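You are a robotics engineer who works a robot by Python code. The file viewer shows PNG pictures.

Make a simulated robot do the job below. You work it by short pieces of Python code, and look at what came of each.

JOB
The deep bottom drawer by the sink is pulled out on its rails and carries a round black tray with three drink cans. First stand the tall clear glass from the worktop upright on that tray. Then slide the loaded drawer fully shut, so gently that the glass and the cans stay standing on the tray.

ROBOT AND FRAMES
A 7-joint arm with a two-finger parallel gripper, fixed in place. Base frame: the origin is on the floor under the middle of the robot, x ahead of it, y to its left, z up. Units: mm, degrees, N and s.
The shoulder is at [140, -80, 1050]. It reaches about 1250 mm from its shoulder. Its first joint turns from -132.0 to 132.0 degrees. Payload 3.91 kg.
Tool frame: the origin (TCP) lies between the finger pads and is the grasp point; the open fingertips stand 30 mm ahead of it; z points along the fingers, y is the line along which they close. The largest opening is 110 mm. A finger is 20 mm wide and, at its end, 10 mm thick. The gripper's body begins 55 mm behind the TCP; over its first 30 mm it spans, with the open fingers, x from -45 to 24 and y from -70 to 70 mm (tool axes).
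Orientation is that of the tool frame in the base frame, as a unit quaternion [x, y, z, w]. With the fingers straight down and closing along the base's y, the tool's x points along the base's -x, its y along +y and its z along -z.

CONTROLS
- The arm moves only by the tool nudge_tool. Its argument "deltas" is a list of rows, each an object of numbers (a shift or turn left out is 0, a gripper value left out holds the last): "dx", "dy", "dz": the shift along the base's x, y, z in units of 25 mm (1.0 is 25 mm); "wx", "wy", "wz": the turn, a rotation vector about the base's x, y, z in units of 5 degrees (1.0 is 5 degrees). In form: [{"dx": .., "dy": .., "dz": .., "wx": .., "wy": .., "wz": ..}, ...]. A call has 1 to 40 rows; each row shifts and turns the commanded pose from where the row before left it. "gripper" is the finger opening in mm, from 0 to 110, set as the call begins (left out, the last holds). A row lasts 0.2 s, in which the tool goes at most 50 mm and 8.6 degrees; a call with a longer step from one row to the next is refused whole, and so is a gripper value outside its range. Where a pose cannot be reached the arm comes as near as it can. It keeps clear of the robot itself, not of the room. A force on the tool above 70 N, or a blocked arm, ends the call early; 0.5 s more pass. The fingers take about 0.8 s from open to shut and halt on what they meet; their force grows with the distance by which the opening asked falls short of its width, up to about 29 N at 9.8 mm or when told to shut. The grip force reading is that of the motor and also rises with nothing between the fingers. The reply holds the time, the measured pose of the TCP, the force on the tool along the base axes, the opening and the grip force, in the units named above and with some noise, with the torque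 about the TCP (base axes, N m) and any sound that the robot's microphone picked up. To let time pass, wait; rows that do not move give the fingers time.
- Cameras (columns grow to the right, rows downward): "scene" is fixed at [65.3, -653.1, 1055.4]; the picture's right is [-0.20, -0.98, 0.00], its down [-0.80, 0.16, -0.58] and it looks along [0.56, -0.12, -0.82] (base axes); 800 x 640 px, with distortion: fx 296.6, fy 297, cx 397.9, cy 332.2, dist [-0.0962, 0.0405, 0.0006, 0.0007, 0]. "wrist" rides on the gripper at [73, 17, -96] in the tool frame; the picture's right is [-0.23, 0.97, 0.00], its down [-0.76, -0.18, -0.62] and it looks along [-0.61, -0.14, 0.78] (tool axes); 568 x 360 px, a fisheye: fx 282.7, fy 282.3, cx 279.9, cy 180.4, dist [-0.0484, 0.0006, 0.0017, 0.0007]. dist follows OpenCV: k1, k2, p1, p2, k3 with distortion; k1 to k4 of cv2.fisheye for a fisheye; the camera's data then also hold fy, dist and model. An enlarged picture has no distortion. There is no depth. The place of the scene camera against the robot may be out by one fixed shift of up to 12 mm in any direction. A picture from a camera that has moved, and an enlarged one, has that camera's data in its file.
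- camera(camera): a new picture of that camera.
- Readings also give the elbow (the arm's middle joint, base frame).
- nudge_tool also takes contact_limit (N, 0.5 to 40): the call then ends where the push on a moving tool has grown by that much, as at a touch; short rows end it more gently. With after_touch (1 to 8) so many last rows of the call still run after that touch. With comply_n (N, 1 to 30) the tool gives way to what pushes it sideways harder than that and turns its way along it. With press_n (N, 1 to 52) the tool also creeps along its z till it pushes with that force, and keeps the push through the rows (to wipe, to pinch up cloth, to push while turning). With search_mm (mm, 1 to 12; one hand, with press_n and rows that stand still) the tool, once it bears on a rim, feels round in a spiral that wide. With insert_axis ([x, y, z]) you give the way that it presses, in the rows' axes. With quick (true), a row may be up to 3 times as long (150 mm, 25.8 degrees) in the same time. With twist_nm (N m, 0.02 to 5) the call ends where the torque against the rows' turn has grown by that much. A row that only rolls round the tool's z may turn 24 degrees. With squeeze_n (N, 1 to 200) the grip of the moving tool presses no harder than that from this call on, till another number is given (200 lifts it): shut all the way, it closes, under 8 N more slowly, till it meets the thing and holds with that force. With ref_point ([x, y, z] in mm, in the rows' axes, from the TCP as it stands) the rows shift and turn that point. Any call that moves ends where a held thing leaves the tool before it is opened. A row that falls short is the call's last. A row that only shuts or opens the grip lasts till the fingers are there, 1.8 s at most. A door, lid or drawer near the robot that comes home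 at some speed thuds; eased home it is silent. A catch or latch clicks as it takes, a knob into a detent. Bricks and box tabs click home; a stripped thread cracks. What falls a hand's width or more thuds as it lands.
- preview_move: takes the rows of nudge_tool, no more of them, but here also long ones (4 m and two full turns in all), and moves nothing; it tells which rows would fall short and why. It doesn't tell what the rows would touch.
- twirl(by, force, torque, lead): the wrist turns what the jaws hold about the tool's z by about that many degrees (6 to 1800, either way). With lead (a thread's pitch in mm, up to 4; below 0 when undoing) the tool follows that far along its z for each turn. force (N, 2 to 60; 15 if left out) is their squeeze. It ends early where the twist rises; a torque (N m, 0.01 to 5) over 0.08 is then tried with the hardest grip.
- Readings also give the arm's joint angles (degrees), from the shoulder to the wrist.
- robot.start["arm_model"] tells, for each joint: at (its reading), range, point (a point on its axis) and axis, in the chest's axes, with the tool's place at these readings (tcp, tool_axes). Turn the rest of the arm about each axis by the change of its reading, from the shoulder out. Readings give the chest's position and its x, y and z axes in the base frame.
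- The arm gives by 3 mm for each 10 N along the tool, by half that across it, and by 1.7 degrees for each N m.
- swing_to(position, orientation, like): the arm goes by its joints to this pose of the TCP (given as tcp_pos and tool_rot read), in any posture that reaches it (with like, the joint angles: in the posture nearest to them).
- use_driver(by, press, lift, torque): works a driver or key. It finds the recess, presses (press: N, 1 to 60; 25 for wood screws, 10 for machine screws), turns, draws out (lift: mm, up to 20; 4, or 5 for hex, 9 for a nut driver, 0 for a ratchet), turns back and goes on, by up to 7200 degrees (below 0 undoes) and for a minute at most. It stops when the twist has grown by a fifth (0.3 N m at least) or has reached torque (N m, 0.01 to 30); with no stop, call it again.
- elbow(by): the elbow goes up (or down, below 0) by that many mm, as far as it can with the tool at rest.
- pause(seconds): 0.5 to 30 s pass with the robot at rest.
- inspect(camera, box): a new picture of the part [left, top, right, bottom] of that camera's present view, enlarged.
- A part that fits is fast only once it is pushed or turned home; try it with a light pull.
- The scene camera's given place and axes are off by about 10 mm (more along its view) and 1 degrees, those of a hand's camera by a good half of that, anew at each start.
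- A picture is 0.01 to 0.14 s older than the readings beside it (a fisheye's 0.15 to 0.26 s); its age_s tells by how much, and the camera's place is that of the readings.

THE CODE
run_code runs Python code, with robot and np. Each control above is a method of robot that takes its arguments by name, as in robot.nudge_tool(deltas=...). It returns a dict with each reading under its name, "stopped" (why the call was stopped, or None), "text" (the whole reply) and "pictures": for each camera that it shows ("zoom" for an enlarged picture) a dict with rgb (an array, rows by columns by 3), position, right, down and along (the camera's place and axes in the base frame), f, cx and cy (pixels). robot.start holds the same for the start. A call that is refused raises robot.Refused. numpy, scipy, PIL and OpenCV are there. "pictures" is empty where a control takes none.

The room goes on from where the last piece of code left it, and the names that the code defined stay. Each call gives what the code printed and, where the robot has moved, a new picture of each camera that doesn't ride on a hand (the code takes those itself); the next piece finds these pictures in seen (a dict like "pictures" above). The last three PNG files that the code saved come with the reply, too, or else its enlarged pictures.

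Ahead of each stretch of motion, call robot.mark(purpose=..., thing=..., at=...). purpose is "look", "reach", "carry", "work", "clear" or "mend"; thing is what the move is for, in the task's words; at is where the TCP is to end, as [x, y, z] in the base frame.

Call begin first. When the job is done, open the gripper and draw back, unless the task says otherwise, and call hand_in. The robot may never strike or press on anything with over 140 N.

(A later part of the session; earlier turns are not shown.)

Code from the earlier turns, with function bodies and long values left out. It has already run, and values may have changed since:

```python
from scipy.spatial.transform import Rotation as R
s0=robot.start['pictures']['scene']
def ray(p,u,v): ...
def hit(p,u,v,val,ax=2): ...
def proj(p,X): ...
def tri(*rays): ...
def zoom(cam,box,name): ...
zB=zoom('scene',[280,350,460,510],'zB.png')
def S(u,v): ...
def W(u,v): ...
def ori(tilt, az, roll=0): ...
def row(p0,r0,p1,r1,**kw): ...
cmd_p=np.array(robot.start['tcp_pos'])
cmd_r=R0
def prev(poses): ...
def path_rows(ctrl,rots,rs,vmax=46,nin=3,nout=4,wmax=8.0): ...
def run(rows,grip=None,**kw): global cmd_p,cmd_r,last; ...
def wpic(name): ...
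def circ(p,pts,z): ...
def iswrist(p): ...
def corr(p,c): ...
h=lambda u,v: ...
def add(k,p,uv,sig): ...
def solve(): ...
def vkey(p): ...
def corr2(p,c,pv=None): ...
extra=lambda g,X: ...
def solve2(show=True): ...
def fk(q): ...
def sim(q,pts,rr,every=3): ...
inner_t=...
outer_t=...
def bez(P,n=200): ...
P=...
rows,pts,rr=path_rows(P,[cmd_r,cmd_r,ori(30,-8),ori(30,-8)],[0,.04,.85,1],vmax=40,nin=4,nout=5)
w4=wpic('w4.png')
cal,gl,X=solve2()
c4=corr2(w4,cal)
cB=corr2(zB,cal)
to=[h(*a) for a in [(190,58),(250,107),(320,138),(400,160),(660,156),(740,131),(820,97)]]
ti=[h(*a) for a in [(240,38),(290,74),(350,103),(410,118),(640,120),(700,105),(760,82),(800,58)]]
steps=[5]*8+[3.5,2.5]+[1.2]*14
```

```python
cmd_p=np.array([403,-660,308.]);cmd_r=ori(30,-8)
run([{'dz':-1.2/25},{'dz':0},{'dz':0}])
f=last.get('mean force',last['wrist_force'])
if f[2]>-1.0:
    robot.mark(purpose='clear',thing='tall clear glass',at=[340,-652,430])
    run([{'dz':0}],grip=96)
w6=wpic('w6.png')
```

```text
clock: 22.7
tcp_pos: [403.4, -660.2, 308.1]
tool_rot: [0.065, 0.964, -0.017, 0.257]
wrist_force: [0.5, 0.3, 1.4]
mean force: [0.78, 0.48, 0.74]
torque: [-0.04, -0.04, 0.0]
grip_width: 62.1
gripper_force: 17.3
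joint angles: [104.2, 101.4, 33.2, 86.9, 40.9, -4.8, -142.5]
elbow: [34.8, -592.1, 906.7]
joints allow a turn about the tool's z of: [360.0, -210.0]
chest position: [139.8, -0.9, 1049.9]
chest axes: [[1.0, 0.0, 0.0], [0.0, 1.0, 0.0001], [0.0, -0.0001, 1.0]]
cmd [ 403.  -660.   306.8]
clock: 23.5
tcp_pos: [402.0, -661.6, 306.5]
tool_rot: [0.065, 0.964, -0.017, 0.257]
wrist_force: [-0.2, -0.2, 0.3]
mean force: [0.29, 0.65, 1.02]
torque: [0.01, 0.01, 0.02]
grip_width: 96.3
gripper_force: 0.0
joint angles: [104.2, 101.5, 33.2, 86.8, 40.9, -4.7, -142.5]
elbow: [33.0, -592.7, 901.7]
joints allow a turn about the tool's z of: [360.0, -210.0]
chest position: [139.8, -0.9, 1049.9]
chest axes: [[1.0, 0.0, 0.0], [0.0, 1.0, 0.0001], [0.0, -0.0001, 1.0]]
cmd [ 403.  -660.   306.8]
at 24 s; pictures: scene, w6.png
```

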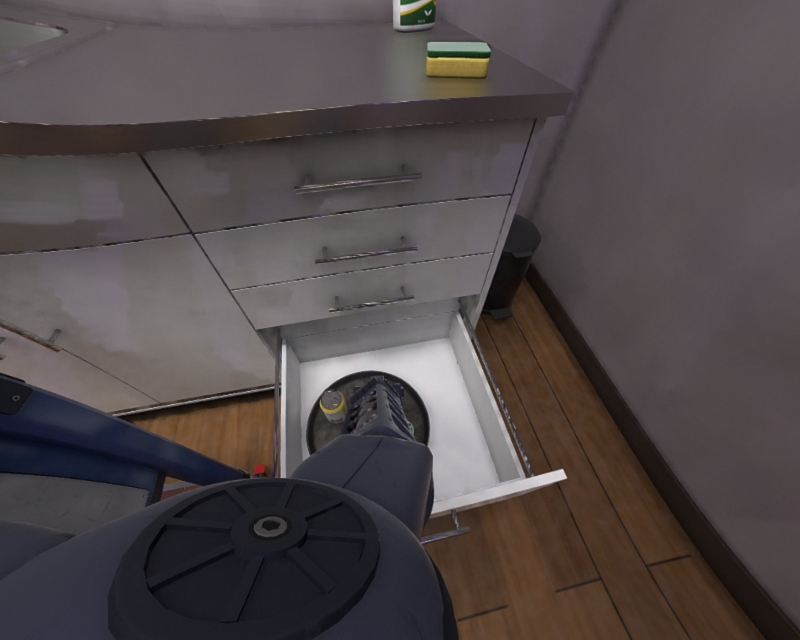

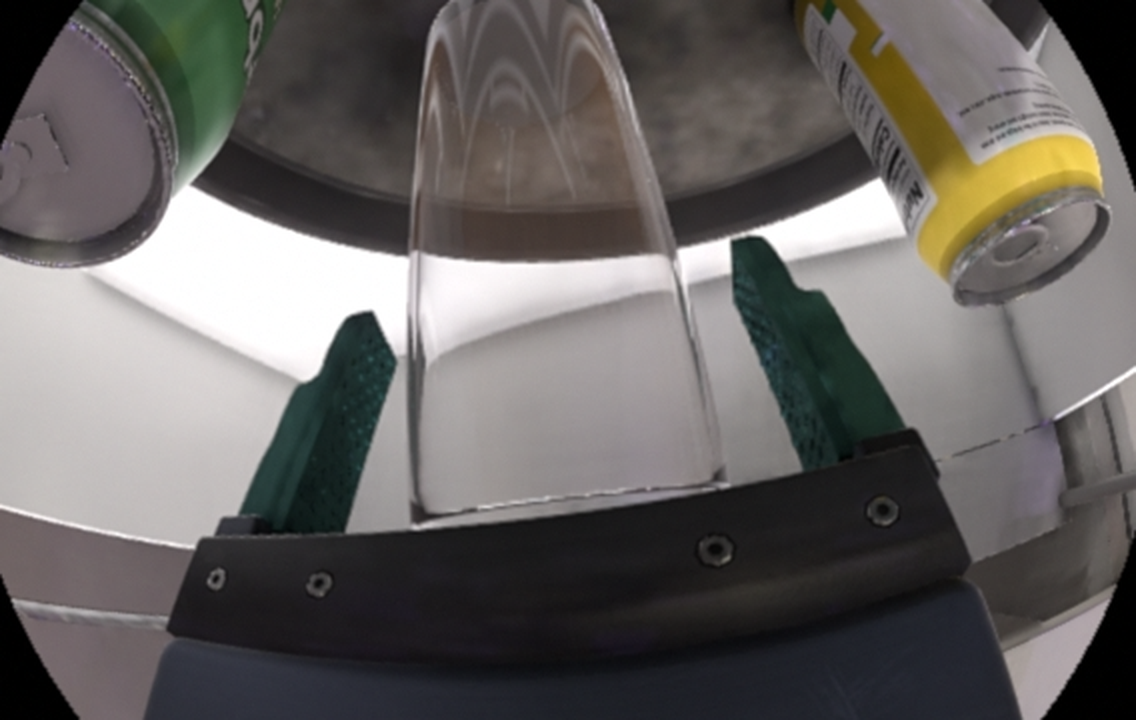

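```python
def handpts(w):
    pts=[[x,s*(w/2+t),z] for x in(-10,10) for s in(-1,1) for t in(0,12) for z in(30,0,-25)]
    pts+=[[x,y,z] for x in(-45,24) for y in(-70,0,70) for z in(-55,-85,-120)]
    pts+=[[73+x,17+y,-96+z] for x in(-25,30) for y in(-35,35) for z in(-30,20)]
    return np.array(pts,float)
def boxd(P,lo,hi): return np.linalg.norm(np.maximum(0,np.maximum(np.array(lo)-P,P-np.array(hi))),axis=1).min()
pA=np.array([340,-652,430.])
rowsA,ptsA,rrA=path_rows([cmd_p,pA],[cmd_r,cmd_r],[0,1],vmax=40,nin=2,nout=1)
qA=sim(last['joint angles'],ptsA,rrA,2)
rH=ori(65,0,-90);zH_=rH.apply([0,0,1]);bar=np.array([55.4,-681.7,382.5])
print(rH.as_matrix().round(2).tolist())
pB=bar-85*zH_
rowsB,ptsB,rrB=path_rows([pA,[280,-655,570],[-70,-682,620],pB],[cmd_r,rH,rH],[0,.92,1],vmax=40,nin=1,nout=3)
print(len(rowsA),len(rowsB))
qB=sim(qA,ptsB,rrB,2)
print([round(boxd(p+r.apply(handpts(44)),[94,-982,140],[112,-380,432])) for p,r in zip(ptsB,rrB)])
print(robot.preview_move(deltas=rowsA+rowsB+[row(pB,rH,bar-12*zH_,rH),{'dx':490/25}])['text'])
pp=np.linspace(bar-12*zH_,bar-12*zH_+[480,0,0],13)
sim(qB,pp,R.concatenate([rH]*13),3)
```

```text
0 [ 403.  -660.   306.8] [ 104.5  101.7   33.5   87.1   40.7   -5.3 -142.5] elbow [  32.5 -592.2  903.7] wrist [ 301.5 -645.7  484.3]
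2 [ 389.7 -658.3  332.7] [ 106.4   99.2   33.7   90.8   40.6   -6.1 -142.6] elbow [  14.1 -594.1  926.8] wrist [ 288.2 -644.   510.3]
4 [ 359.9 -654.5  391.1] [ 110.1   93.3   33.9   98.4   40.7   -7.  -142.4] elbow [ -21.6 -594.3  981.7] wrist [ 258.4 -640.2  568.6]
6 [ 340. -652.  430.] [ 112.1   89.2   33.9  102.9   41.1   -6.9 -142.2] elbow [ -41.3 -591.5 1020.7] wrist [ 238.5 -637.7  607.5]
[[-0.0, 0.42, 0.91], [1.0, 0.0, 0.0], [-0.0, 0.91, -0.42]]
6 15
0 [ 340. -652.  430.] [ 112.1   89.2   33.9  102.9   41.1   -6.9 -142.2] elbow [ -41.3 -591.5 1020.7] wrist [ 238.5 -637.7  607.5]
2 [ 308.2 -654.   475.2] [ 112.4   82.6   30.1  105.6   47.7    3.  -136.7] elbow [ -46.2 -589.6 1081.1] wrist [ 196.  -651.   646.7]
4 [ 243.6 -658.5  519.5] [ 112.5   75.6   22.2  106.4   51.5   19.6 -126. ] elbow [ -49.4 -580.6 1144.3] wrist [ 115.1 -667.8  679. ]
6 [ 169.5 -664.1  545.2] [ 114.2   72.8   15.1  104.3   50.8   35.  -113.9] elbow [ -66.5 -568.4 1169.2] wrist [  24.5 -680.3  689.3]
8 [  91.4 -670.3  552.4] [ 117.1   73.5    9.6   99.4   49.5   48.7 -102. ] elbow [ -95.8 -556.7 1161.7] wrist [ -69.1 -687.5  678.7]
10 [  16.4 -676.7  532.1] [120.5  78.    5.5  91.2  49.1  60.7 -90.1] elbow [-129.4 -546.8 1119.4] wrist [-157.8 -688.9  639.7]
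12 [ -25.3 -681.1  468.7] [122.8  87.    3.5  80.3  51.1  69.  -78.2] elbow [-151.6 -538.3 1034. ] wrist [-209.9 -682.9  557.8]
14 [ -22.9 -681.7  423.9] [122.6  92.    3.4  75.   51.6  69.8 -76.5] elbow [-148.7 -536.   986.3] wrist [-208.6 -681.7  510.6]
15 [ -21.6 -681.7  418.4] [122.6  92.6   3.5  74.4  51.6  69.7 -76.4] elbow [-147.7 -535.8  980.8] wrist [-207.4 -681.7  505.2]
[93, 95, 84, 80, 87, 100, 90, 77, 74, 78, 89, 98, 93, 82, 76, 74]
every row is in reach
0 [  44.5 -681.7  387.6] [119.7  95.2   6.   75.2  54.   65.2 -77.6] elbow [-121.2 -547.3  956.6] wrist [-141.2 -681.7  474.3]
3 [ 164.5 -681.7  387.6] [114.8  95.   11.5  81.3  59.   56.6 -80.1] elbow [ -76.6 -570.1  959.7] wrist [ -21.2 -681.7  474.3]
6 [ 284.5 -681.7  387.6] [109.5  96.1  17.6  83.9  64.2  48.8 -82. ] elbow [ -25.5 -588.   950.6] wrist [  98.8 -681.7  474.3]
9 [ 404.5 -681.7  387.6] [103.5  98.2  23.9  83.4  69.4  41.9 -83.3] elbow [  34.1 -600.   932.9] wrist [ 218.8 -681.7  474.3]
12 [ 524.5 -681.7  387.6] [ 96.2 100.8  29.9  79.7  73.8  36.  -83.4] elbow [ 105.  -604.1  910.7] wrist [ 338.8 -681.7  474.3]
at 24 s; pictures: scene
```

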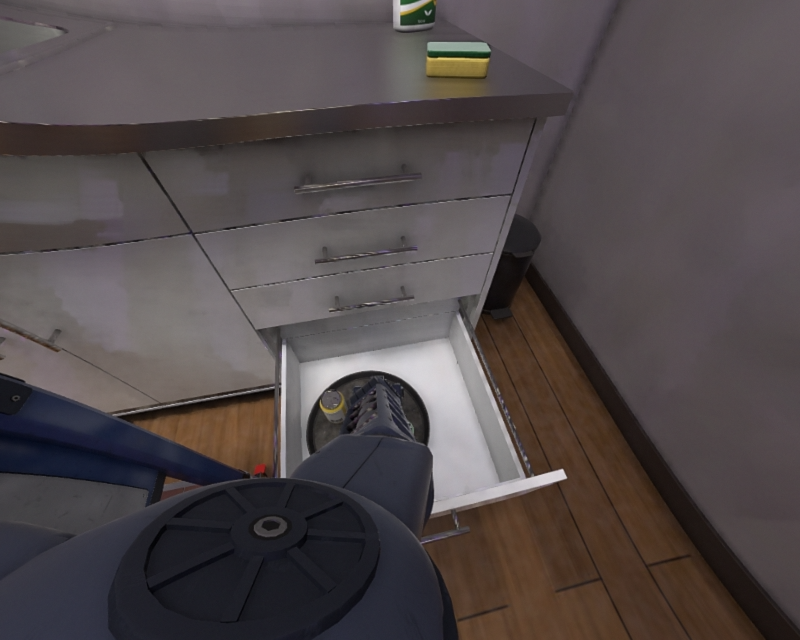

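```python
pB=bar-72*zH_
rowsB,ptsB,rrB=path_rows([pA,[280,-655,560],[-45,-682,600],pB],[cmd_r,rH,rH],[0,.92,1],vmax=38,nin=1,nout=4)
print([round(boxd(p+r.apply(handpts(44)),[94,-982,140],[112,-380,432])) for p,r in zip(ptsB,rrB)])
robot.mark(purpose='clear',thing='tall clear glass',at=pA.tolist())
run(rowsA)
if last['stopped'] is None:
    robot.mark(purpose='reach',thing='handle of the bottom drawer',at=(bar-12*zH_).tolist())
    run(rowsB,grip=42,squeeze_n=200)
w7=wpic('w7.png')
zN=zoom('scene',[280,350,460,510],'zN.png')
zO=zoom('wrist',[130,60,430,280],'zO.png')
```

```text
[93, 94, 83, 77, 79, 89, 92, 72, 63, 60, 66, 76, 81, 73, 66, 63, 62]
clock: 25.2
tcp_pos: [338.4, -653.3, 430.9]
tool_rot: [0.065, 0.963, -0.018, 0.26]
wrist_force: [1.0, 0.3, 0.3]
torque: [0.01, -0.03, 0.0]
grip_width: 96.3
gripper_force: 0.0
joint angles: [112.0, 88.8, 33.7, 102.9, 41.4, -6.4, -142.5]
elbow: [-41.4, -591.1, 1024.8]
joints allow a turn about the tool's z of: [360.0, -220.0]
chest position: [139.8, -0.9, 1049.9]
chest axes: [[1.0, 0.0, 0.0], [0.0, 1.0, 0.0001], [0.0, -0.0001, 1.0]]
cmd [ 340. -652.  430.]
clock: 28.7
tcp_pos: [-8.8, -682.9, 413.9]
tool_rot: [0.596, 0.596, 0.379, 0.381]
wrist_force: [-0.5, -0.3, 0.3]
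torque: [0.01, 0.01, -0.03]
grip_width: 42.3
gripper_force: 0.1
joint angles: [118.1, 93.0, -1.2, 74.5, 58.2, 72.4, -79.1]
elbow: [-111.9, -555.7, 975.6]
joints allow a turn about the tool's z of: [250.0, -100.0]
chest position: [139.8, -1.0, 1049.9]
chest axes: [[1.0, -0.0001, 0.0], [0.0001, 1.0, 0.0001], [0.0, -0.0001, 1.0]]
cmd [  -9.9 -681.7  412.9]
zN.png (640, 800, 3) {'position': array([  65.3, -653.1, 1055.4]), 'right': array([-0.2, -1. ,  0. ]), 'down': array([-0.8,  0.2, -0.6]), 'along': array([ 0.6, -0.1, -0.8]), 'f': 1134.8, 'cx': 512.7, 'cy': -68.2, 'age_s': 0.09}
zO.png (568, 568, 3) {'position': array([ -87.6, -610.1,  467.4]), 'right': array([ 0.4, -0.2,  0.9]), 'down': array([-0.6, -0.8,  0.1]), 'along': array([ 0.6, -0.6, -0.5]), 'f': 435.4, 'cx': 283.5, 'cy': 306.3, 'age_s': 0.169}
at 29 s; pictures: scene, w7.png, zN.png, zO.png
```

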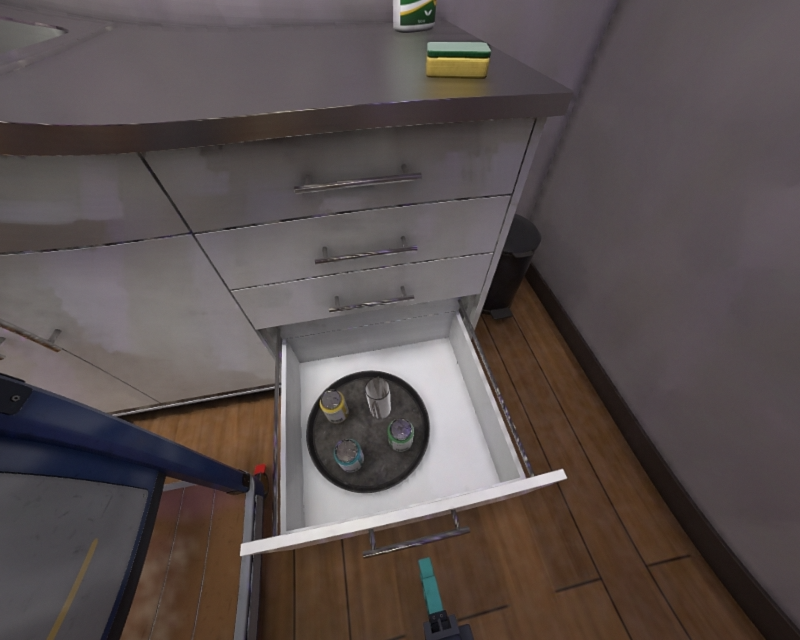

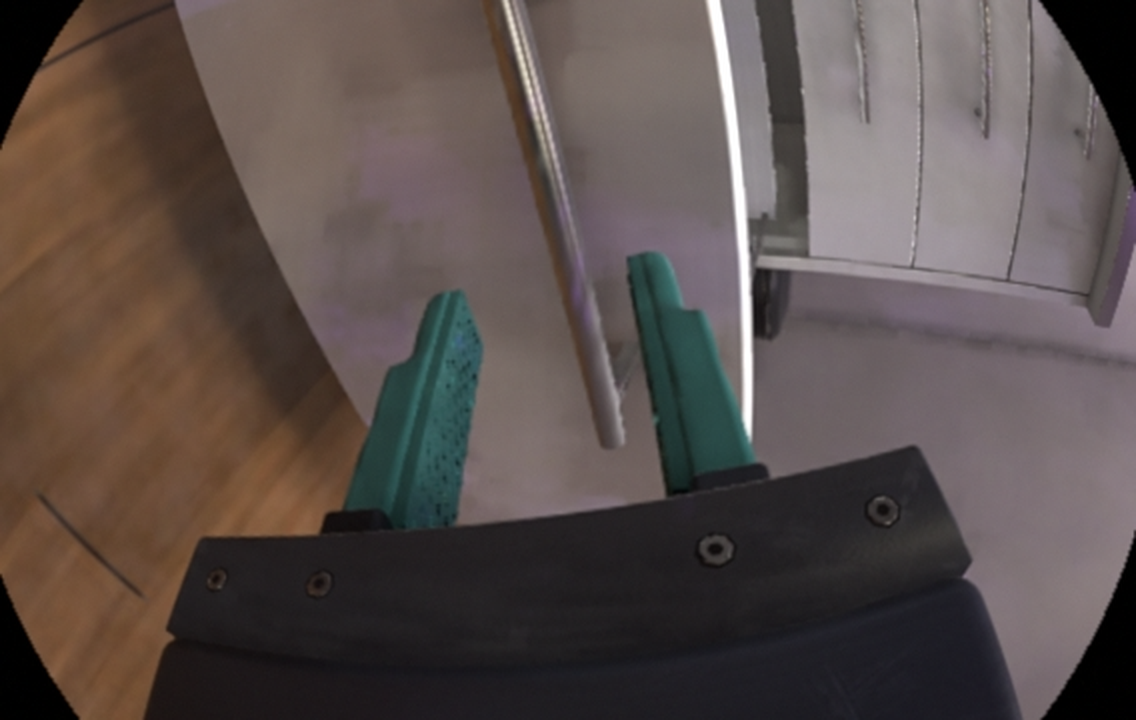

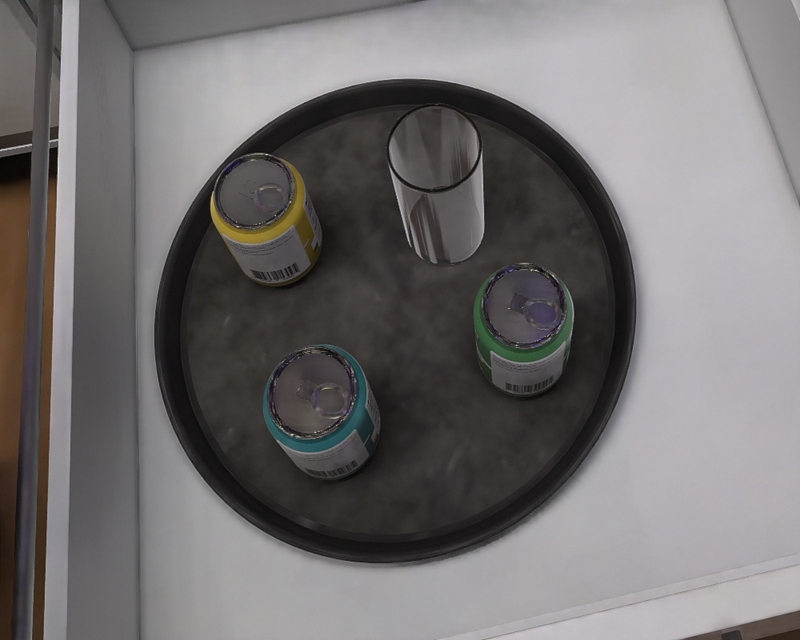

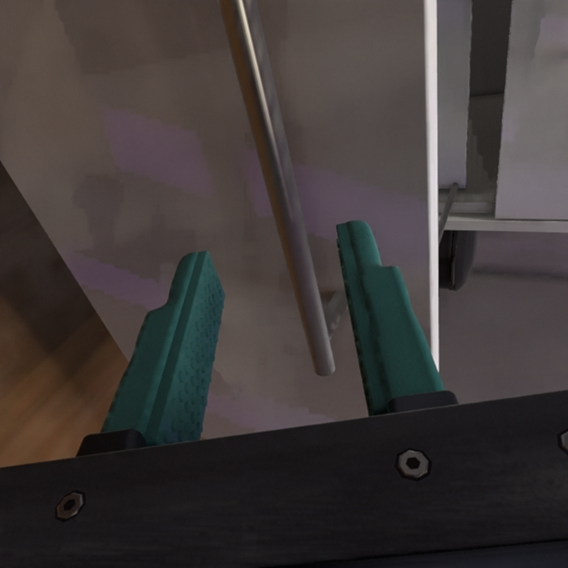

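```python
add('h4R',zO,(325,368),1.5);add('d3_botR',zO,(496,218),1.2)
add('h3R',w7,h(867,122),.8);add('h2R',w7,h(987,137),.8);add('h1R',w7,h(1088,158),.8);add('d3_topR',w7,h(913,266),.8);add('corner',w7,h(1111,326),.8)
T7=R.from_quat(last['tool_rot']);tp7=np.array(last['tcp_pos'])
cal,gl,X=solve2()
cO=corr2(zO,cal)
print([proj(cO,tp7+T7.apply([x,y,30]))[0] for y in(-21,21) for x in(-10,10)])
print('bar line z',[hit(cO,u,v,X['h4R'][0],0) for u,v in[(238,0),(285,200),(322,355)]])
print('front top',[hit(cO,u,v,X['frontR_out'][0],0) for u,v in[(423,0),(427,200),(431,350)]])
cN=corr2(zN,cal);print('glass rim',circ(cN,[(388,148),(435,103),(483,147),(435,192)],335))
cS=corr2(s0,cal)
print('side walls floor',[hit(cS,*h(u,v),182) for u,v in[(600,725),(607,1053),(897,675),(1000,960)]])
```

```text
cost 22.560872418946683 270 cal [0.15, -0.19, 0.03, -4.95, 3.91, 21.06, 0.14, 0.13, -0.27, 0.35, -3.69, -1.94, -0.03, -0.1]
glass [ 759.1 -551.9  906.7   30.  1056.    32.4] [2.4 1.3 1.8 0.6 1.5 0.3]
[[0.0, -0.05, 0.07, 0.49, 0.14, 0.22], [0.0, -0.01, -0.01, -0.21, 0.27, -0.02], [0.03, -0.06, -0.05, -0.27, -0.27, 0.09], [-0.08, 0.12, 0.02, -0.75, 0.06, 0.29], [-0.01, -0.05, -0.01, 0.67, -0.32, -0.3]]
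frontL_out [  95.7 -380.8  433.2] [2.1 2.5 3.1]
frontR_out [  95.7 -979.7  433.2] [2.4 2.9 3.2]
frontL_in [ 112.2 -380.4  433.3] [2.1 2.5 3.2]
frontR_in [ 111.8 -979.6  433.3] [2.5 3.  3.4]
floor_backL [ 610.1 -424.3  183.9] [2.9 2.2 3.1]
floor_backR [ 608.3 -938.   183.9] [3.6 3.2 3.2]
d3_botL [ 573.3 -379.1  436.3] [3.1 2.1 2.8]
d3_botR [ 573.8 -980.8  436.4] [3.3 2.6 2.7]
d3_topL [ 573.3 -379.   580. ] [3.1 2.  2.6]
d3_topR [ 573.9 -980.6  580. ] [3.3 2.6 2.5]
d2_topL [ 573.  -378.4  730.2] [3.2 2.  2.6]
h3L [ 534.1 -580.2  508.4] [2.2 1.4 2.4]
h3R [ 533.7 -781.2  508.3] [2.3 1.6 2.3]
h2L [ 533.9 -580.3  654.8] [2.1 1.3 2.1]
h2R [ 533.7 -781.3  654.7] [2.2 1.5 2.1]
h4L [  56.3 -580.   383.1] [1.9 1.9 2.3]
h4R [  56.2 -781.1  383.1] [2. 2. 2.]
red [ 326.1 -258.7   62.1] [ 9.2 11.9 30.6]
yellow [ 410.6 -535.   297.7] [2.4 1.9 2.8]
teal [ 270.1 -561.2  297.7] [2.1 1.9 2.9]
green [ 296.2 -700.8  297.7] [2.2 1.7 3.1]
h1R [ 533.5 -781.6  800.5] [2.2 1.5 1.9]
h1L [ 534.  -580.1  800.4] [2.1 1.3 1.9]
corner [  531.9 -1002.6   906.3] [2.4 2.1 1.8]
cornerB [  531.6 -1003.2   876.8] [2.4 2.2 1.9]
sponge [ 654.4 -863.1  937.9] [3.1 2.2 2. ]
post4L [  93.5 -600.4  383.1] [2.  2.  2.5]
[array([235.7, 296.3]), array([217.9, 248.6]), array([353.7, 274.4]), array([345.6, 222.7])]
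bar line z [array([  56.2, -611.9,  384.1]), array([  56.2, -679.9,  383.6]), array([  56.2, -770.1,  383.3])]
front top [array([  95.7, -626.5,  431.6]), array([  95.7, -700.9,  431.2]), array([  95.7, -795.4,  431.3])]
glass rim [ 399.8 -661.7   31.9    0.2]
side walls floor [array([ 613.8, -423.7,  182. ]), array([ 137.4, -419.8,  182. ]), array([ 610.8, -936.4,  182. ]), array([ 141.1, -938. ,  182. ])]
at 29 s; pictures: none, as the robot has not moved
```

```python
bar=np.array([56.2,-680.7,383.3]);pG=bar-12*zH_
rows,pts,rr=path_rows([cmd_p,pG],[cmd_r,rH],[0,1],vmax=22,nin=1,nout=3)
robot.mark(purpose='reach',thing='handle of the bottom drawer',at=pG.tolist())
run(rows)
if last['stopped'] is None and np.linalg.norm(last['wrist_force'])<4:
    run([{'dx':0}],grip=0,squeeze_n=26)
w8=wpic('w8.png')
zP=zoom('scene',[330,470,490,598],'zP.png')
```

```text
clock: 30.3
tcp_pos: [44.5, -682.6, 388.2]
tool_rot: [0.597, 0.596, 0.379, 0.381]
wrist_force: [0.0, -0.8, 0.5]
torque: [0.04, -0.02, -0.01]
grip_width: 42.3
gripper_force: 0.1
joint angles: [115.9, 94.8, 1.1, 75.4, 60.1, 68.6, -80.2]
elbow: [-90.8, -561.5, 961.7]
joints allow a turn about the tool's z of: [250.0, -100.0]
chest position: [139.8, -0.9, 1049.9]
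chest axes: [[1.0, -0.0001, 0.0], [0.0001, 1.0, 0.0001], [0.0, -0.0001, 1.0]]
cmd [  45.3 -680.7  388.4]
clock: 32.1
tcp_pos: [47.1, -681.5, 393.5]
tool_rot: [0.596, 0.596, 0.381, 0.381]
wrist_force: [5.6, 2.9, 16.5]
mean force: [3.43, 2.17, 9.87]
torque: [0.18, -0.25, 0.14]
grip_width: 11.7
gripper_force: 23.8
joint angles: [115.9, 94.5, 1.2, 75.9, 60.1, 68.7, -80.1]
elbow: [-92.5, -564.0, 962.0]
joints allow a turn about the tool's z of: [250.0, -100.0]
chest position: [139.8, -0.6, 1049.9]
chest axes: [[1.0, -0.0001, 0.0], [0.0001, 1.0, -0.0002], [0.0, 0.0002, 1.0]]
cmd [  45.3 -680.7  388.4]
zP.png (640, 800, 3) {'position': array([  65.3, -653.1, 1055.4]), 'right': array([-0.2, -1. ,  0. ]), 'down': array([-0.8,  0.2, -0.6]), 'along': array([ 0.6, -0.1, -0.8]), 'f': 1354.0, 'cx': 342.3, 'cy': -640.1, 'age_s': 0.087}
at 32 s; pictures: scene, w8.png, zP.png
```

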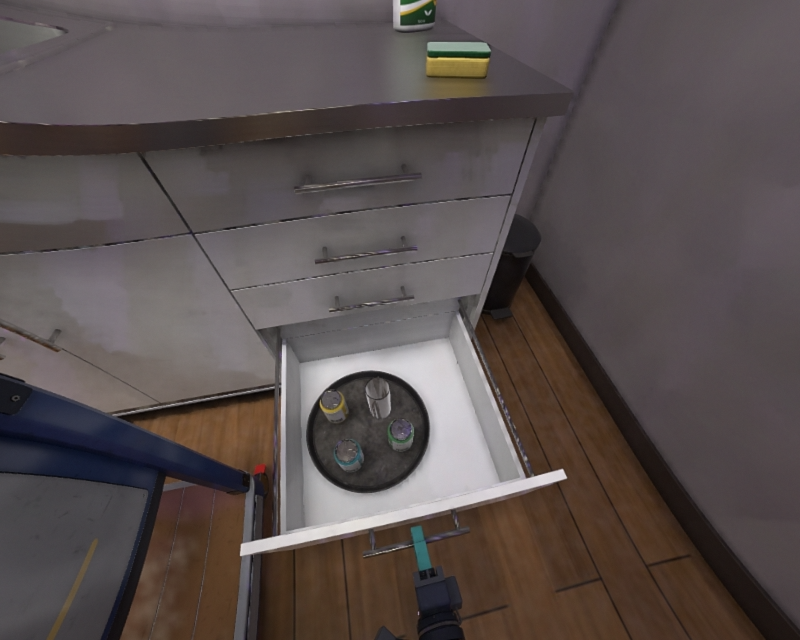

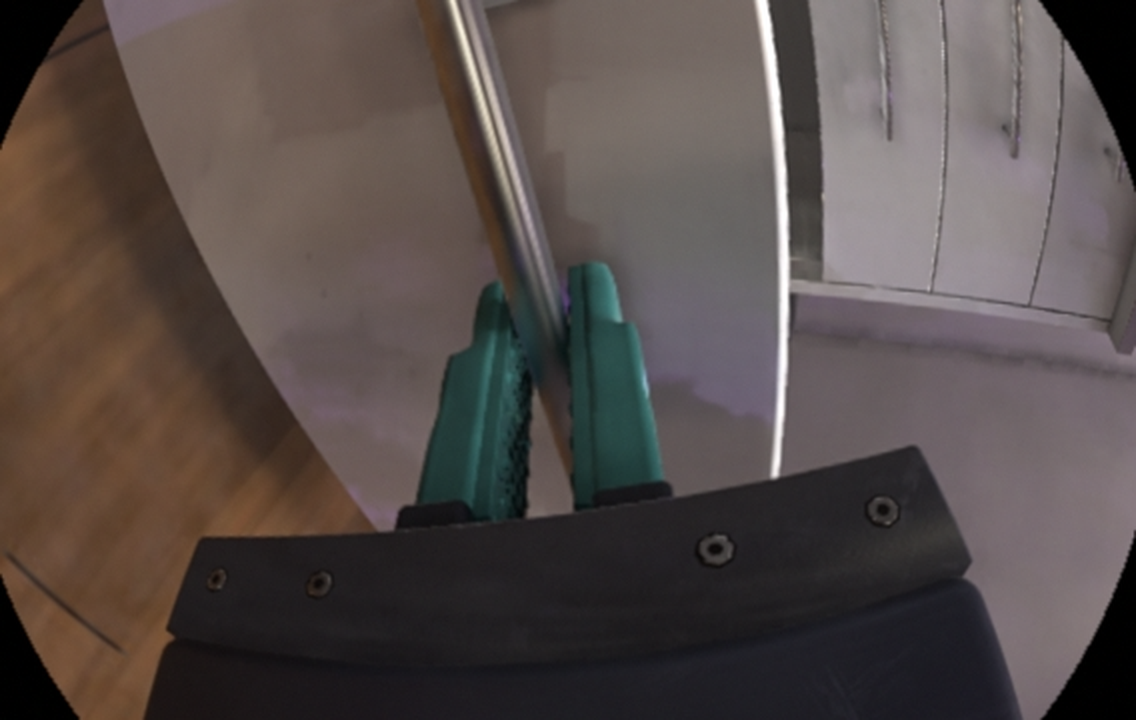

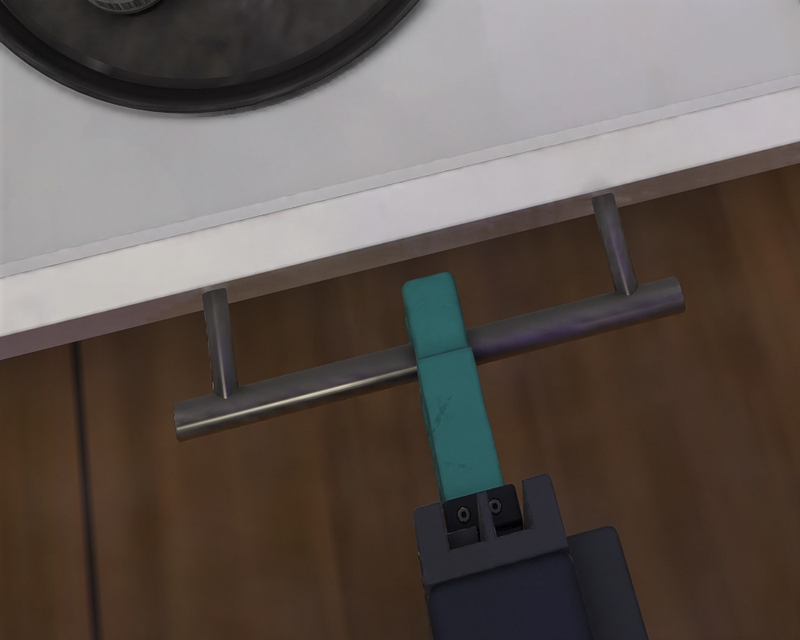

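```python
st=np.array([1,2.5,5,8,11,13.5]+[14.5]*10+[12,9,5.5,2.5])
dz=np.zeros(len(st));dz[:3]=[2,1.7,1]
print(st.sum())
rows=[{'dx':float(a/25),'dz':float(b/25)} for a,b in zip(st,dz)]
robot.mark(purpose='work',thing='loaded bottom drawer',at=[524,-681,393])
run(rows)
w9=wpic('w9.png')
zQ=zoom('scene',[270,280,490,456],'zQ.png')
```

```text
215.0
clock: 36.5
tcp_pos: [258.6, -681.9, 394.0]
tool_rot: [0.597, 0.597, 0.377, 0.38]
wrist_force: [-6.6, -0.6, 0.7]
torque: [-0.15, 0.04, 0.08]
grip_width: 11.7
gripper_force: 23.5
joint angles: [106.4, 94.0, 11.3, 84.4, 69.9, 54.6, -84.3]
elbow: [-0.8, -595.1, 967.4]
joints allow a turn about the tool's z of: [260.0, -110.0]
chest position: [139.8, -0.9, 1049.9]
chest axes: [[1.0, -0.0001, 0.0], [0.0001, 1.0, 0.0001], [0.0, -0.0001, 1.0]]
cmd [ 260.3 -680.7  393.1]
zQ.png (640, 800, 3) {'position': array([  65.3, -653.1, 1055.4]), 'right': array([-0.2, -1. ,  0. ]), 'down': array([-0.8,  0.2, -0.6]), 'along': array([ 0.6, -0.1, -0.8]), 'f': 1048.9, 'cx': 466.9, 'cy': 188.6, 'age_s': 0.055}
at 36 s; pictures: scene, w9.png, zQ.png
```

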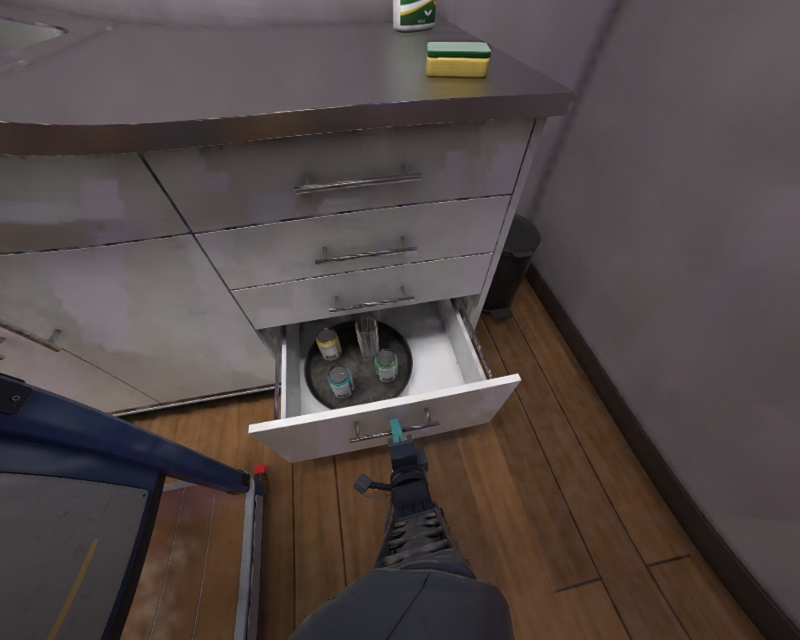

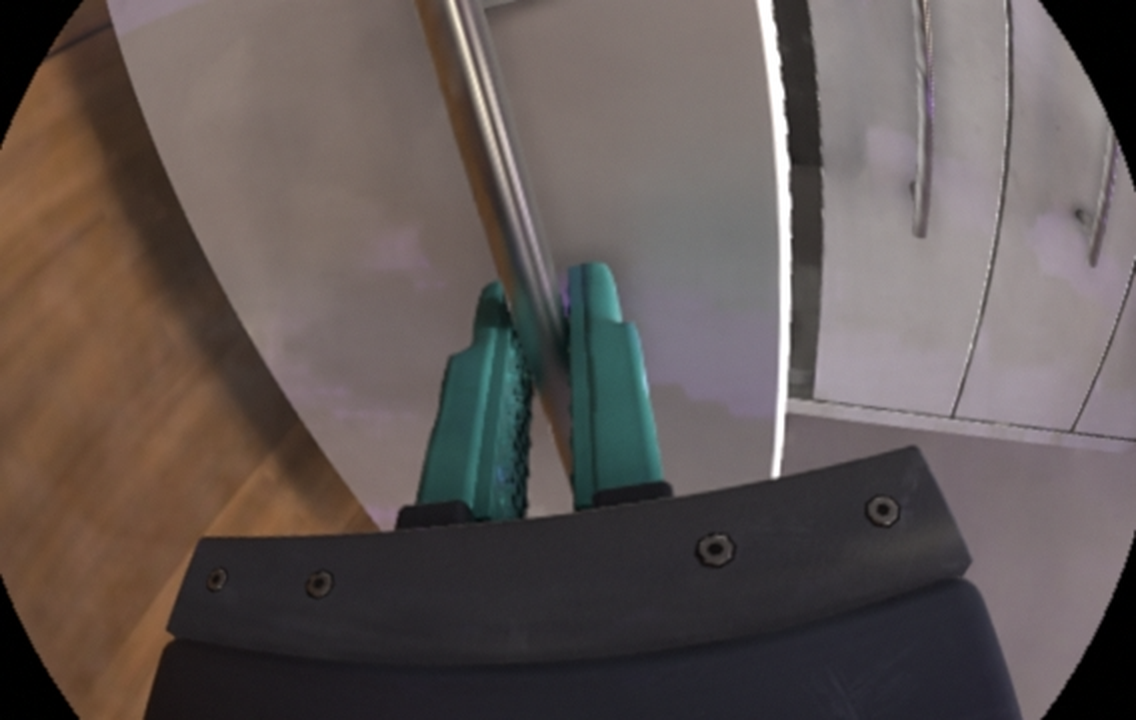

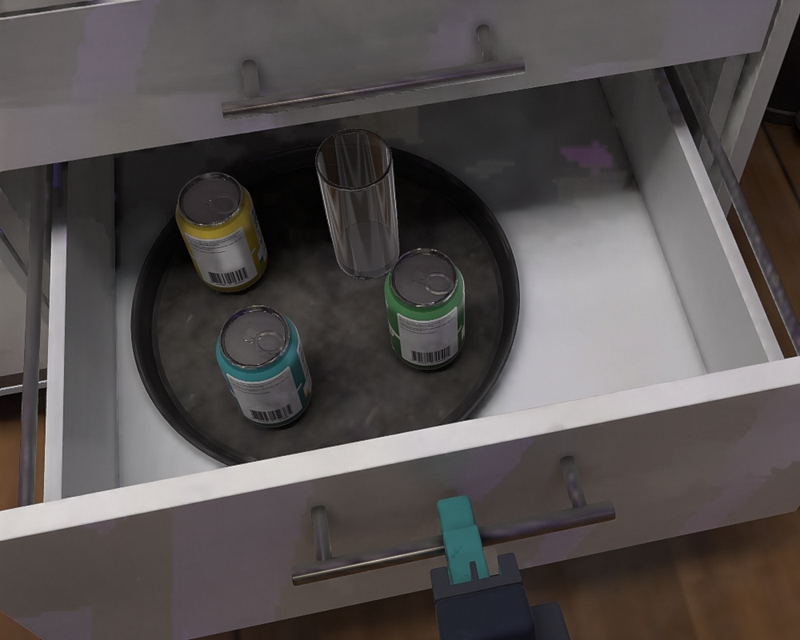

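```python
add('h3R',w9,h(920,236),.7);add('h2R',w9,h(1094,264),.7);add('d3_botR',w9,h(814,400),.7);add('d3_topR',w9,h(954,416),.7)
cal,gl,X=solve2(False)
print({k:X[k] for k in('h3R','h3L','h4R','h4L','d3_botR','frontR_out')})
cQ=corr2(zQ,cal);cP=corr2(zP,cal)
for z in (383,387):
    print(z,'before',hit(cP,177,422,z),hit(cP,681,294,z),'now',hit(cQ,293,578,z),hit(cQ,613,511,z))
print('glass',circ(cQ,[(316,160),(352,129),(392,157),(356,190)],335))
```

```text
cost 24.825689576411158 284 cal [0.13, -0.16, 0.06, -5.48, 3.93, 20.32, 0.2, 0.1, -0.25, 0.45, -3.63, -2.32, 0.02, -0.01]
glass [ 758.  -551.9  907.1   30.  1056.1   32.3] [2.3 1.2 1.7 0.6 1.5 0.3]
[[0.03, -0.09, 0.08, 0.55, 0.25, 0.38], [0.0, -0.0, -0.0, -0.3, 0.37, -0.02], [-0.02, -0.14, -0.06, -0.36, -0.25, 0.57], [0.07, 0.08, 0.03, 0.59, -0.16, -0.7], [-0.09, 0.13, 0.0, -0.91, 0.08, 0.37], [-0.02, -0.04, -0.02, 0.35, -0.43, -0.33]]
{'h3R': array([ 532.3, -780.7,  509.2]), 'h3L': array([ 532.8, -580. ,  509.5]), 'h4R': array([  55.6, -780.3,  384.3]), 'h4L': array([  55.9, -579.6,  384.3]), 'd3_botR': array([ 571.4, -979.5,  437.8]), 'frontR_out': array([  95. , -978.5,  434.7])}
383 before [  55.9 -579.5  383. ] [  55.5 -780.8  383. ] now [ 266.6 -579.5  383. ] [ 266.8 -780.3  383. ]
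387 before [  56.  -579.9  387. ] [  55.6 -780.   387. ] now [ 265.4 -579.9  387. ] [ 265.6 -779.5  387. ]
glass [ 609.9 -660.8   31.9    0.2]
at 36 s; pictures: none, as the robot has not moved
```

```python
st=np.array([2,5,8.5,12]+[14]*13+[12,10,8,6.5,5,4,3,2.5,2,1.7,1.5,1.3,1.2])
print(st.sum(),len(st))
robot.mark(purpose='work',thing='loaded bottom drawer',at=[524,-681,393])
run([{'dx':float(a/25)} for a in st]+[{'dx':0},{'dx':0}])
w10=wpic('w10.png')
zR=zoom('scene',[235,220,505,436],'zR.png')
```

```text
268.2 30
clock: 42.9
tcp_pos: [522.1, -681.6, 392.6]
tool_rot: [0.598, 0.597, 0.377, 0.379]
wrist_force: [-14.7, -0.1, 2.0]
mean force: [-14.86, 0.26, 0.7]
torque: [0.07, 0.01, 0.1]
grip_width: 11.7
gripper_force: 23.5
joint angles: [92.2, 97.9, 24.6, 80.6, 81.2, 40.6, -85.4]
elbow: [135.6, -608.0, 933.7]
joints allow a turn about the tool's z of: [250.0, -90.0]
chest position: [139.7, -0.9, 1049.9]
chest axes: [[1.0, -0.0001, 0.0001], [0.0001, 1.0, 0.0001], [-0.0001, -0.0001, 1.0]]
heard: click
cmd [ 528.5 -680.7  393.1]
zR.png (640, 800, 3) {'position': array([  65.3, -653.1, 1055.4]), 'right': array([-0.2, -1. ,  0. ]), 'down': array([-0.8,  0.2, -0.6]), 'along': array([ 0.6, -0.1, -0.8]), 'f': 847.4, 'cx': 485.3, 'cy': 332.9, 'age_s': 0.064}
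at 43 s; pictures: scene, w10.png, zR.png
```

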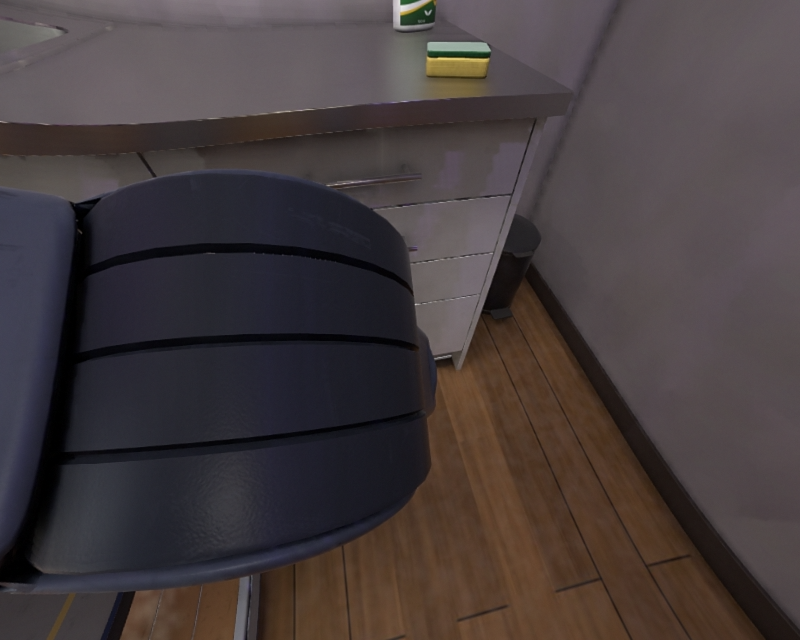

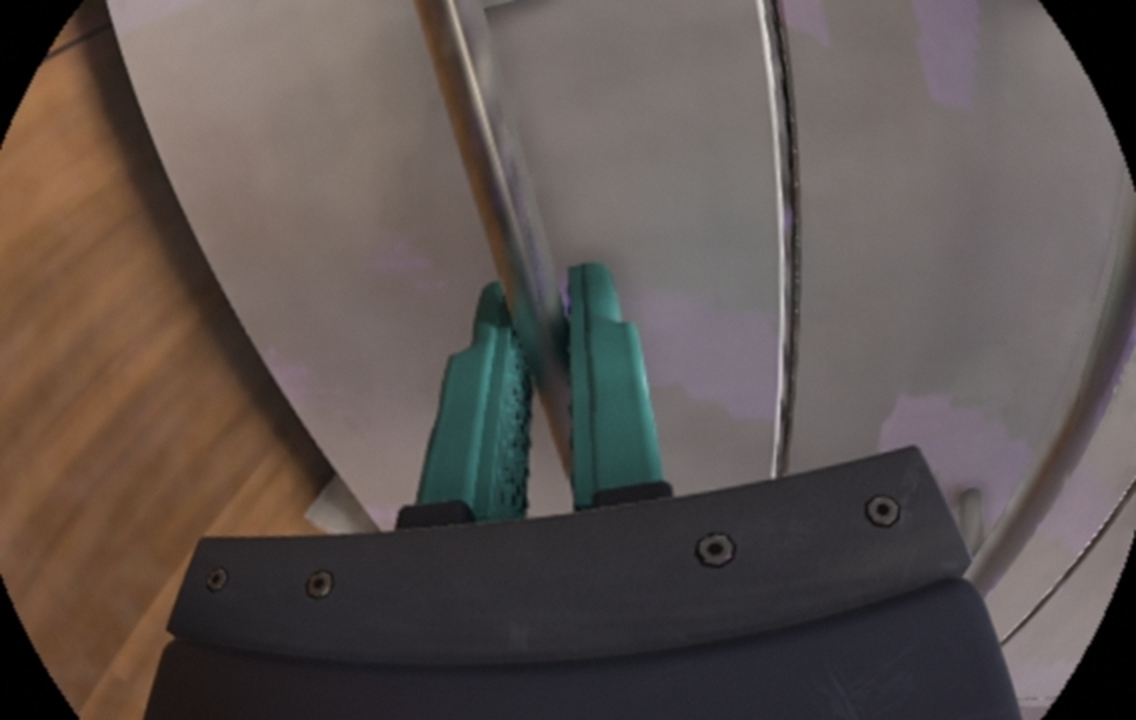

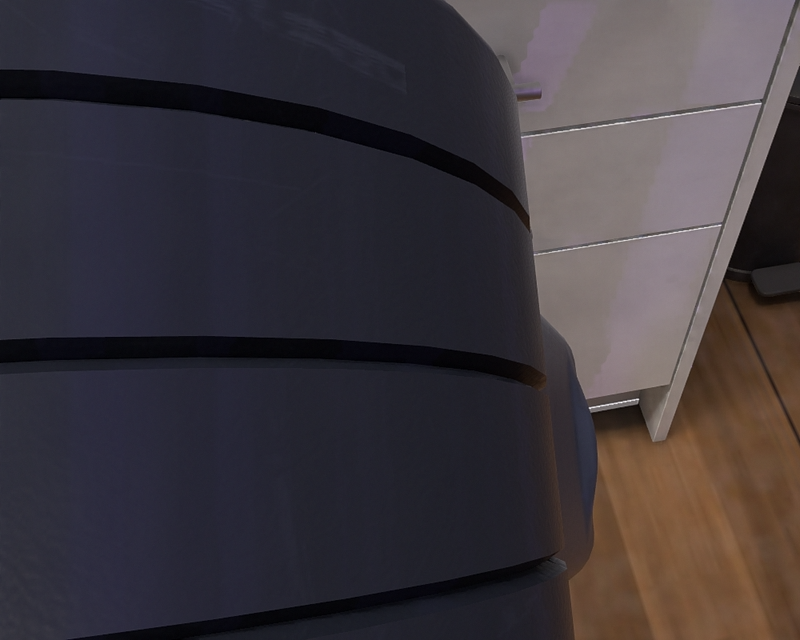

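```python
zS=zoom('scene',[420,240,520,320],'zS.png')
```

```text
zS.png (640, 800, 3) {'position': array([  65.3, -653.1, 1055.4]), 'right': array([-0.2, -1. ,  0. ]), 'down': array([-0.8,  0.2, -0.6]), 'along': array([ 0.6, -0.1, -0.8]), 'f': 2307.2, 'cx': -172.2, 'cy': 734.4, 'age_s': 0.064}
at 43 s; pictures: zS.png
```

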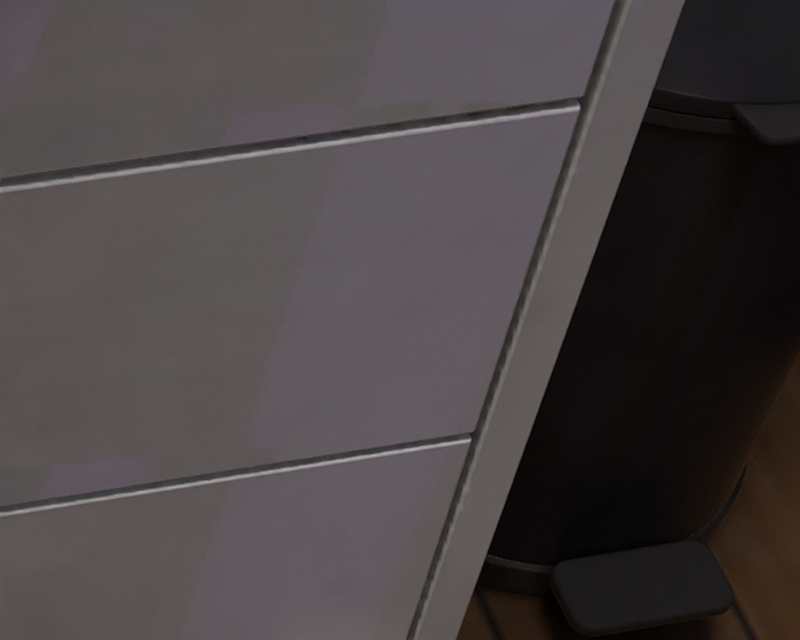

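```python
pE=np.array([524.5,-680.7,393.1])-200*zH_
robot.mark(purpose='clear',thing='handle of the bottom drawer',at=pE.tolist())
run([{'dx':-4/25},{'dx':0},{'dx':0}],grip=40,squeeze_n=200)
if last['grip_width']>30:
    rows,pts,rr=path_rows([cmd_p,pE],[cmd_r,cmd_r],[0,1],vmax=40,nin=2,nout=3)
    run(rows)
w11=wpic('w11.png')
zT=zoom('scene',[235,220,505,436],'zT.png')
zU=zoom('scene',[420,240,520,320],'zU.png')
```

```text
clock: 43.6
tcp_pos: [525.3, -681.4, 393.0]
tool_rot: [0.596, 0.596, 0.38, 0.382]
wrist_force: [0.1, 0.2, -0.2]
mean force: [-1.02, 0.04, 0.75]
torque: [-0.01, -0.02, 0.02]
grip_width: 39.9
gripper_force: 0.0
joint angles: [92.2, 98.2, 24.8, 80.4, 81.2, 40.9, -85.5]
elbow: [139.4, -612.4, 932.0]
joints allow a turn about the tool's z of: [250.0, -90.0]
chest position: [139.8, -0.9, 1049.9]
chest axes: [[1.0, -0.0001, 0.0], [0.0001, 1.0, 0.0001], [0.0, -0.0001, 1.0]]
cmd [ 524.5 -680.7  393.1]
clock: 45.7
tcp_pos: [342.4, -681.6, 478.6]
tool_rot: [0.596, 0.596, 0.38, 0.382]
wrist_force: [-0.5, 0.2, -0.5]
torque: [0.01, 0.02, -0.02]
grip_width: 39.9
gripper_force: 0.0
joint angles: [104.2, 86.5, 17.6, 94.3, 74.7, 47.9, -85.8]
elbow: [20.7, -611.7, 1037.0]
joints allow a turn about the tool's z of: [260.0, -120.0]
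chest position: [139.8, -1.0, 1049.9]
chest axes: [[1.0, -0.0001, 0.0], [0.0001, 1.0, 0.0001], [0.0, -0.0001, 1.0]]
cmd [ 343.2 -680.7  477.6]
zT.png (640, 800, 3) {'position': array([  65.3, -653.1, 1055.4]), 'right': array([-0.2, -1. ,  0. ]), 'down': array([-0.8,  0.2, -0.6]), 'along': array([ 0.6, -0.1, -0.8]), 'f': 847.4, 'cx': 485.3, 'cy': 332.9, 'age_s': 0.075}
zU.png (640, 800, 3) {'position': array([  65.3, -653.1, 1055.4]), 'right': array([-0.2, -1. ,  0. ]), 'down': array([-0.8,  0.2, -0.6]), 'along': array([ 0.6, -0.1, -0.8]), 'f': 2307.2, 'cx': -172.2, 'cy': 734.4, 'age_s': 0.075}
at 46 s; pictures: scene, w11.png, zT.png, zU.png
```

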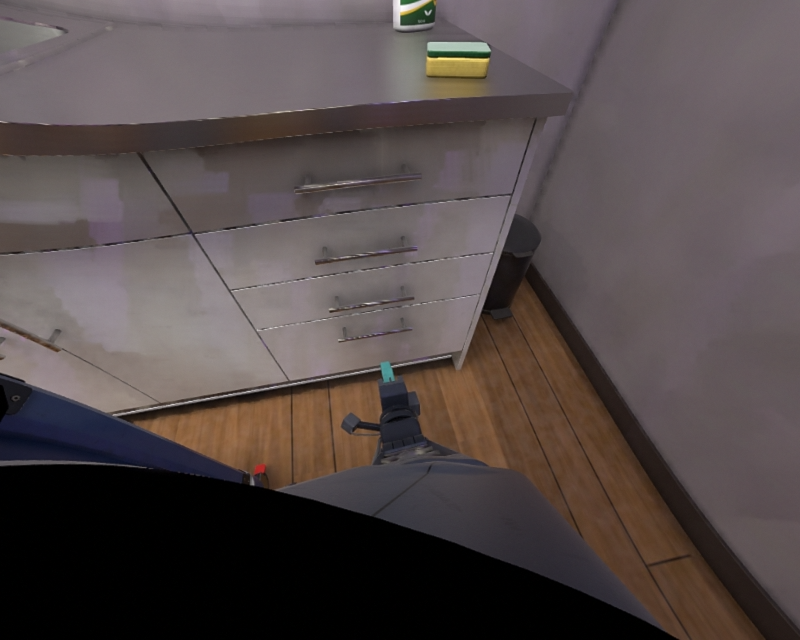

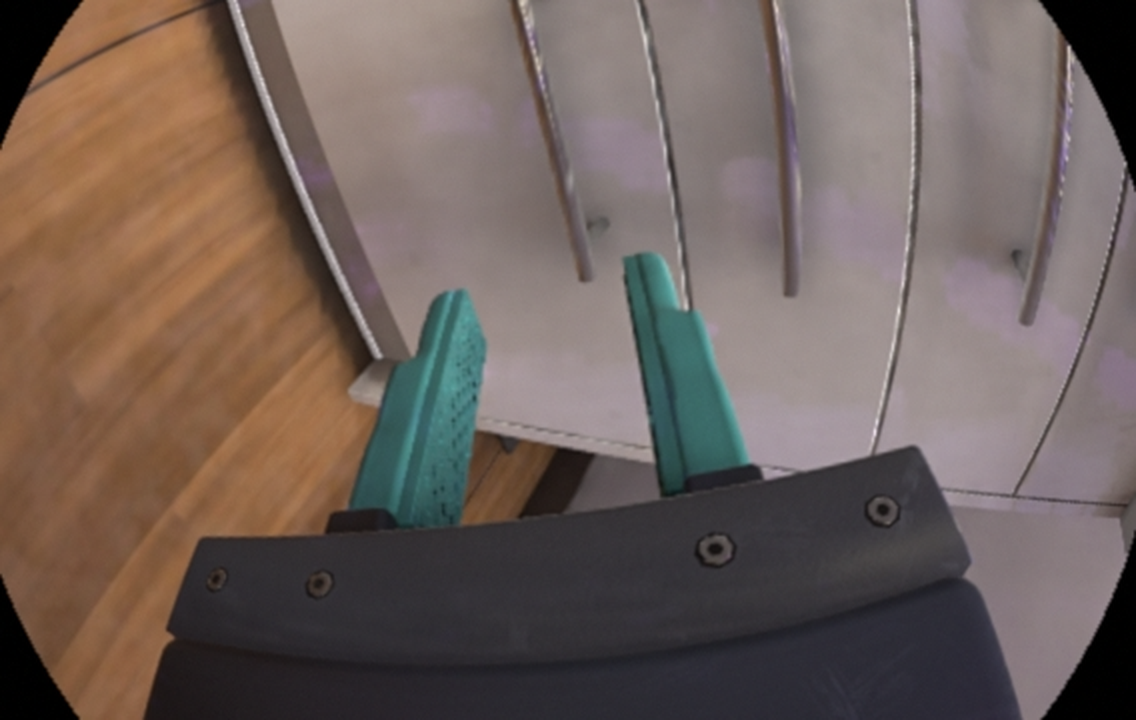

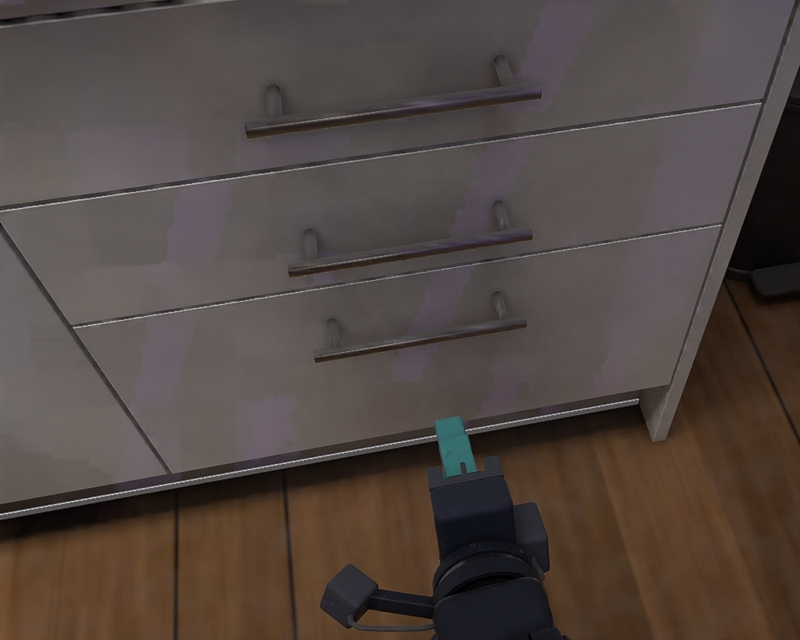

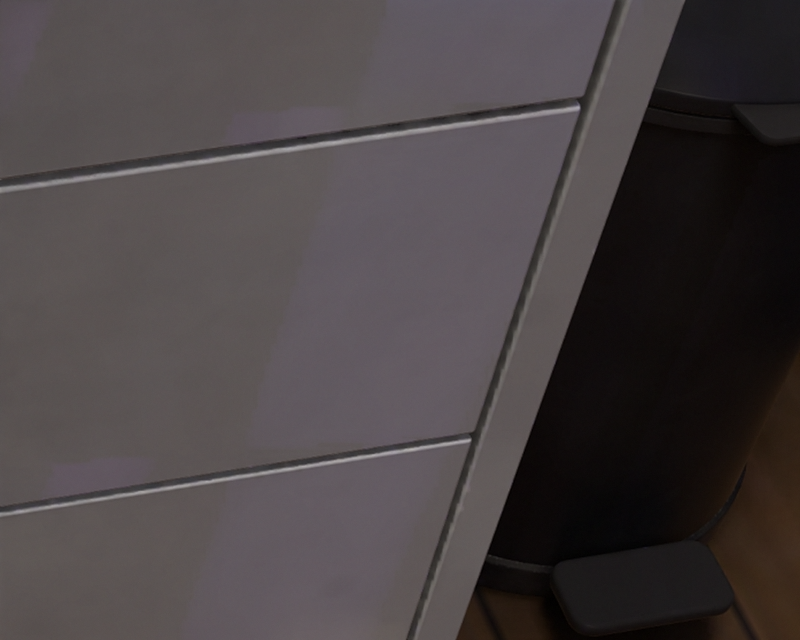

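Request:
hand_in()

```text
Handed in.
```

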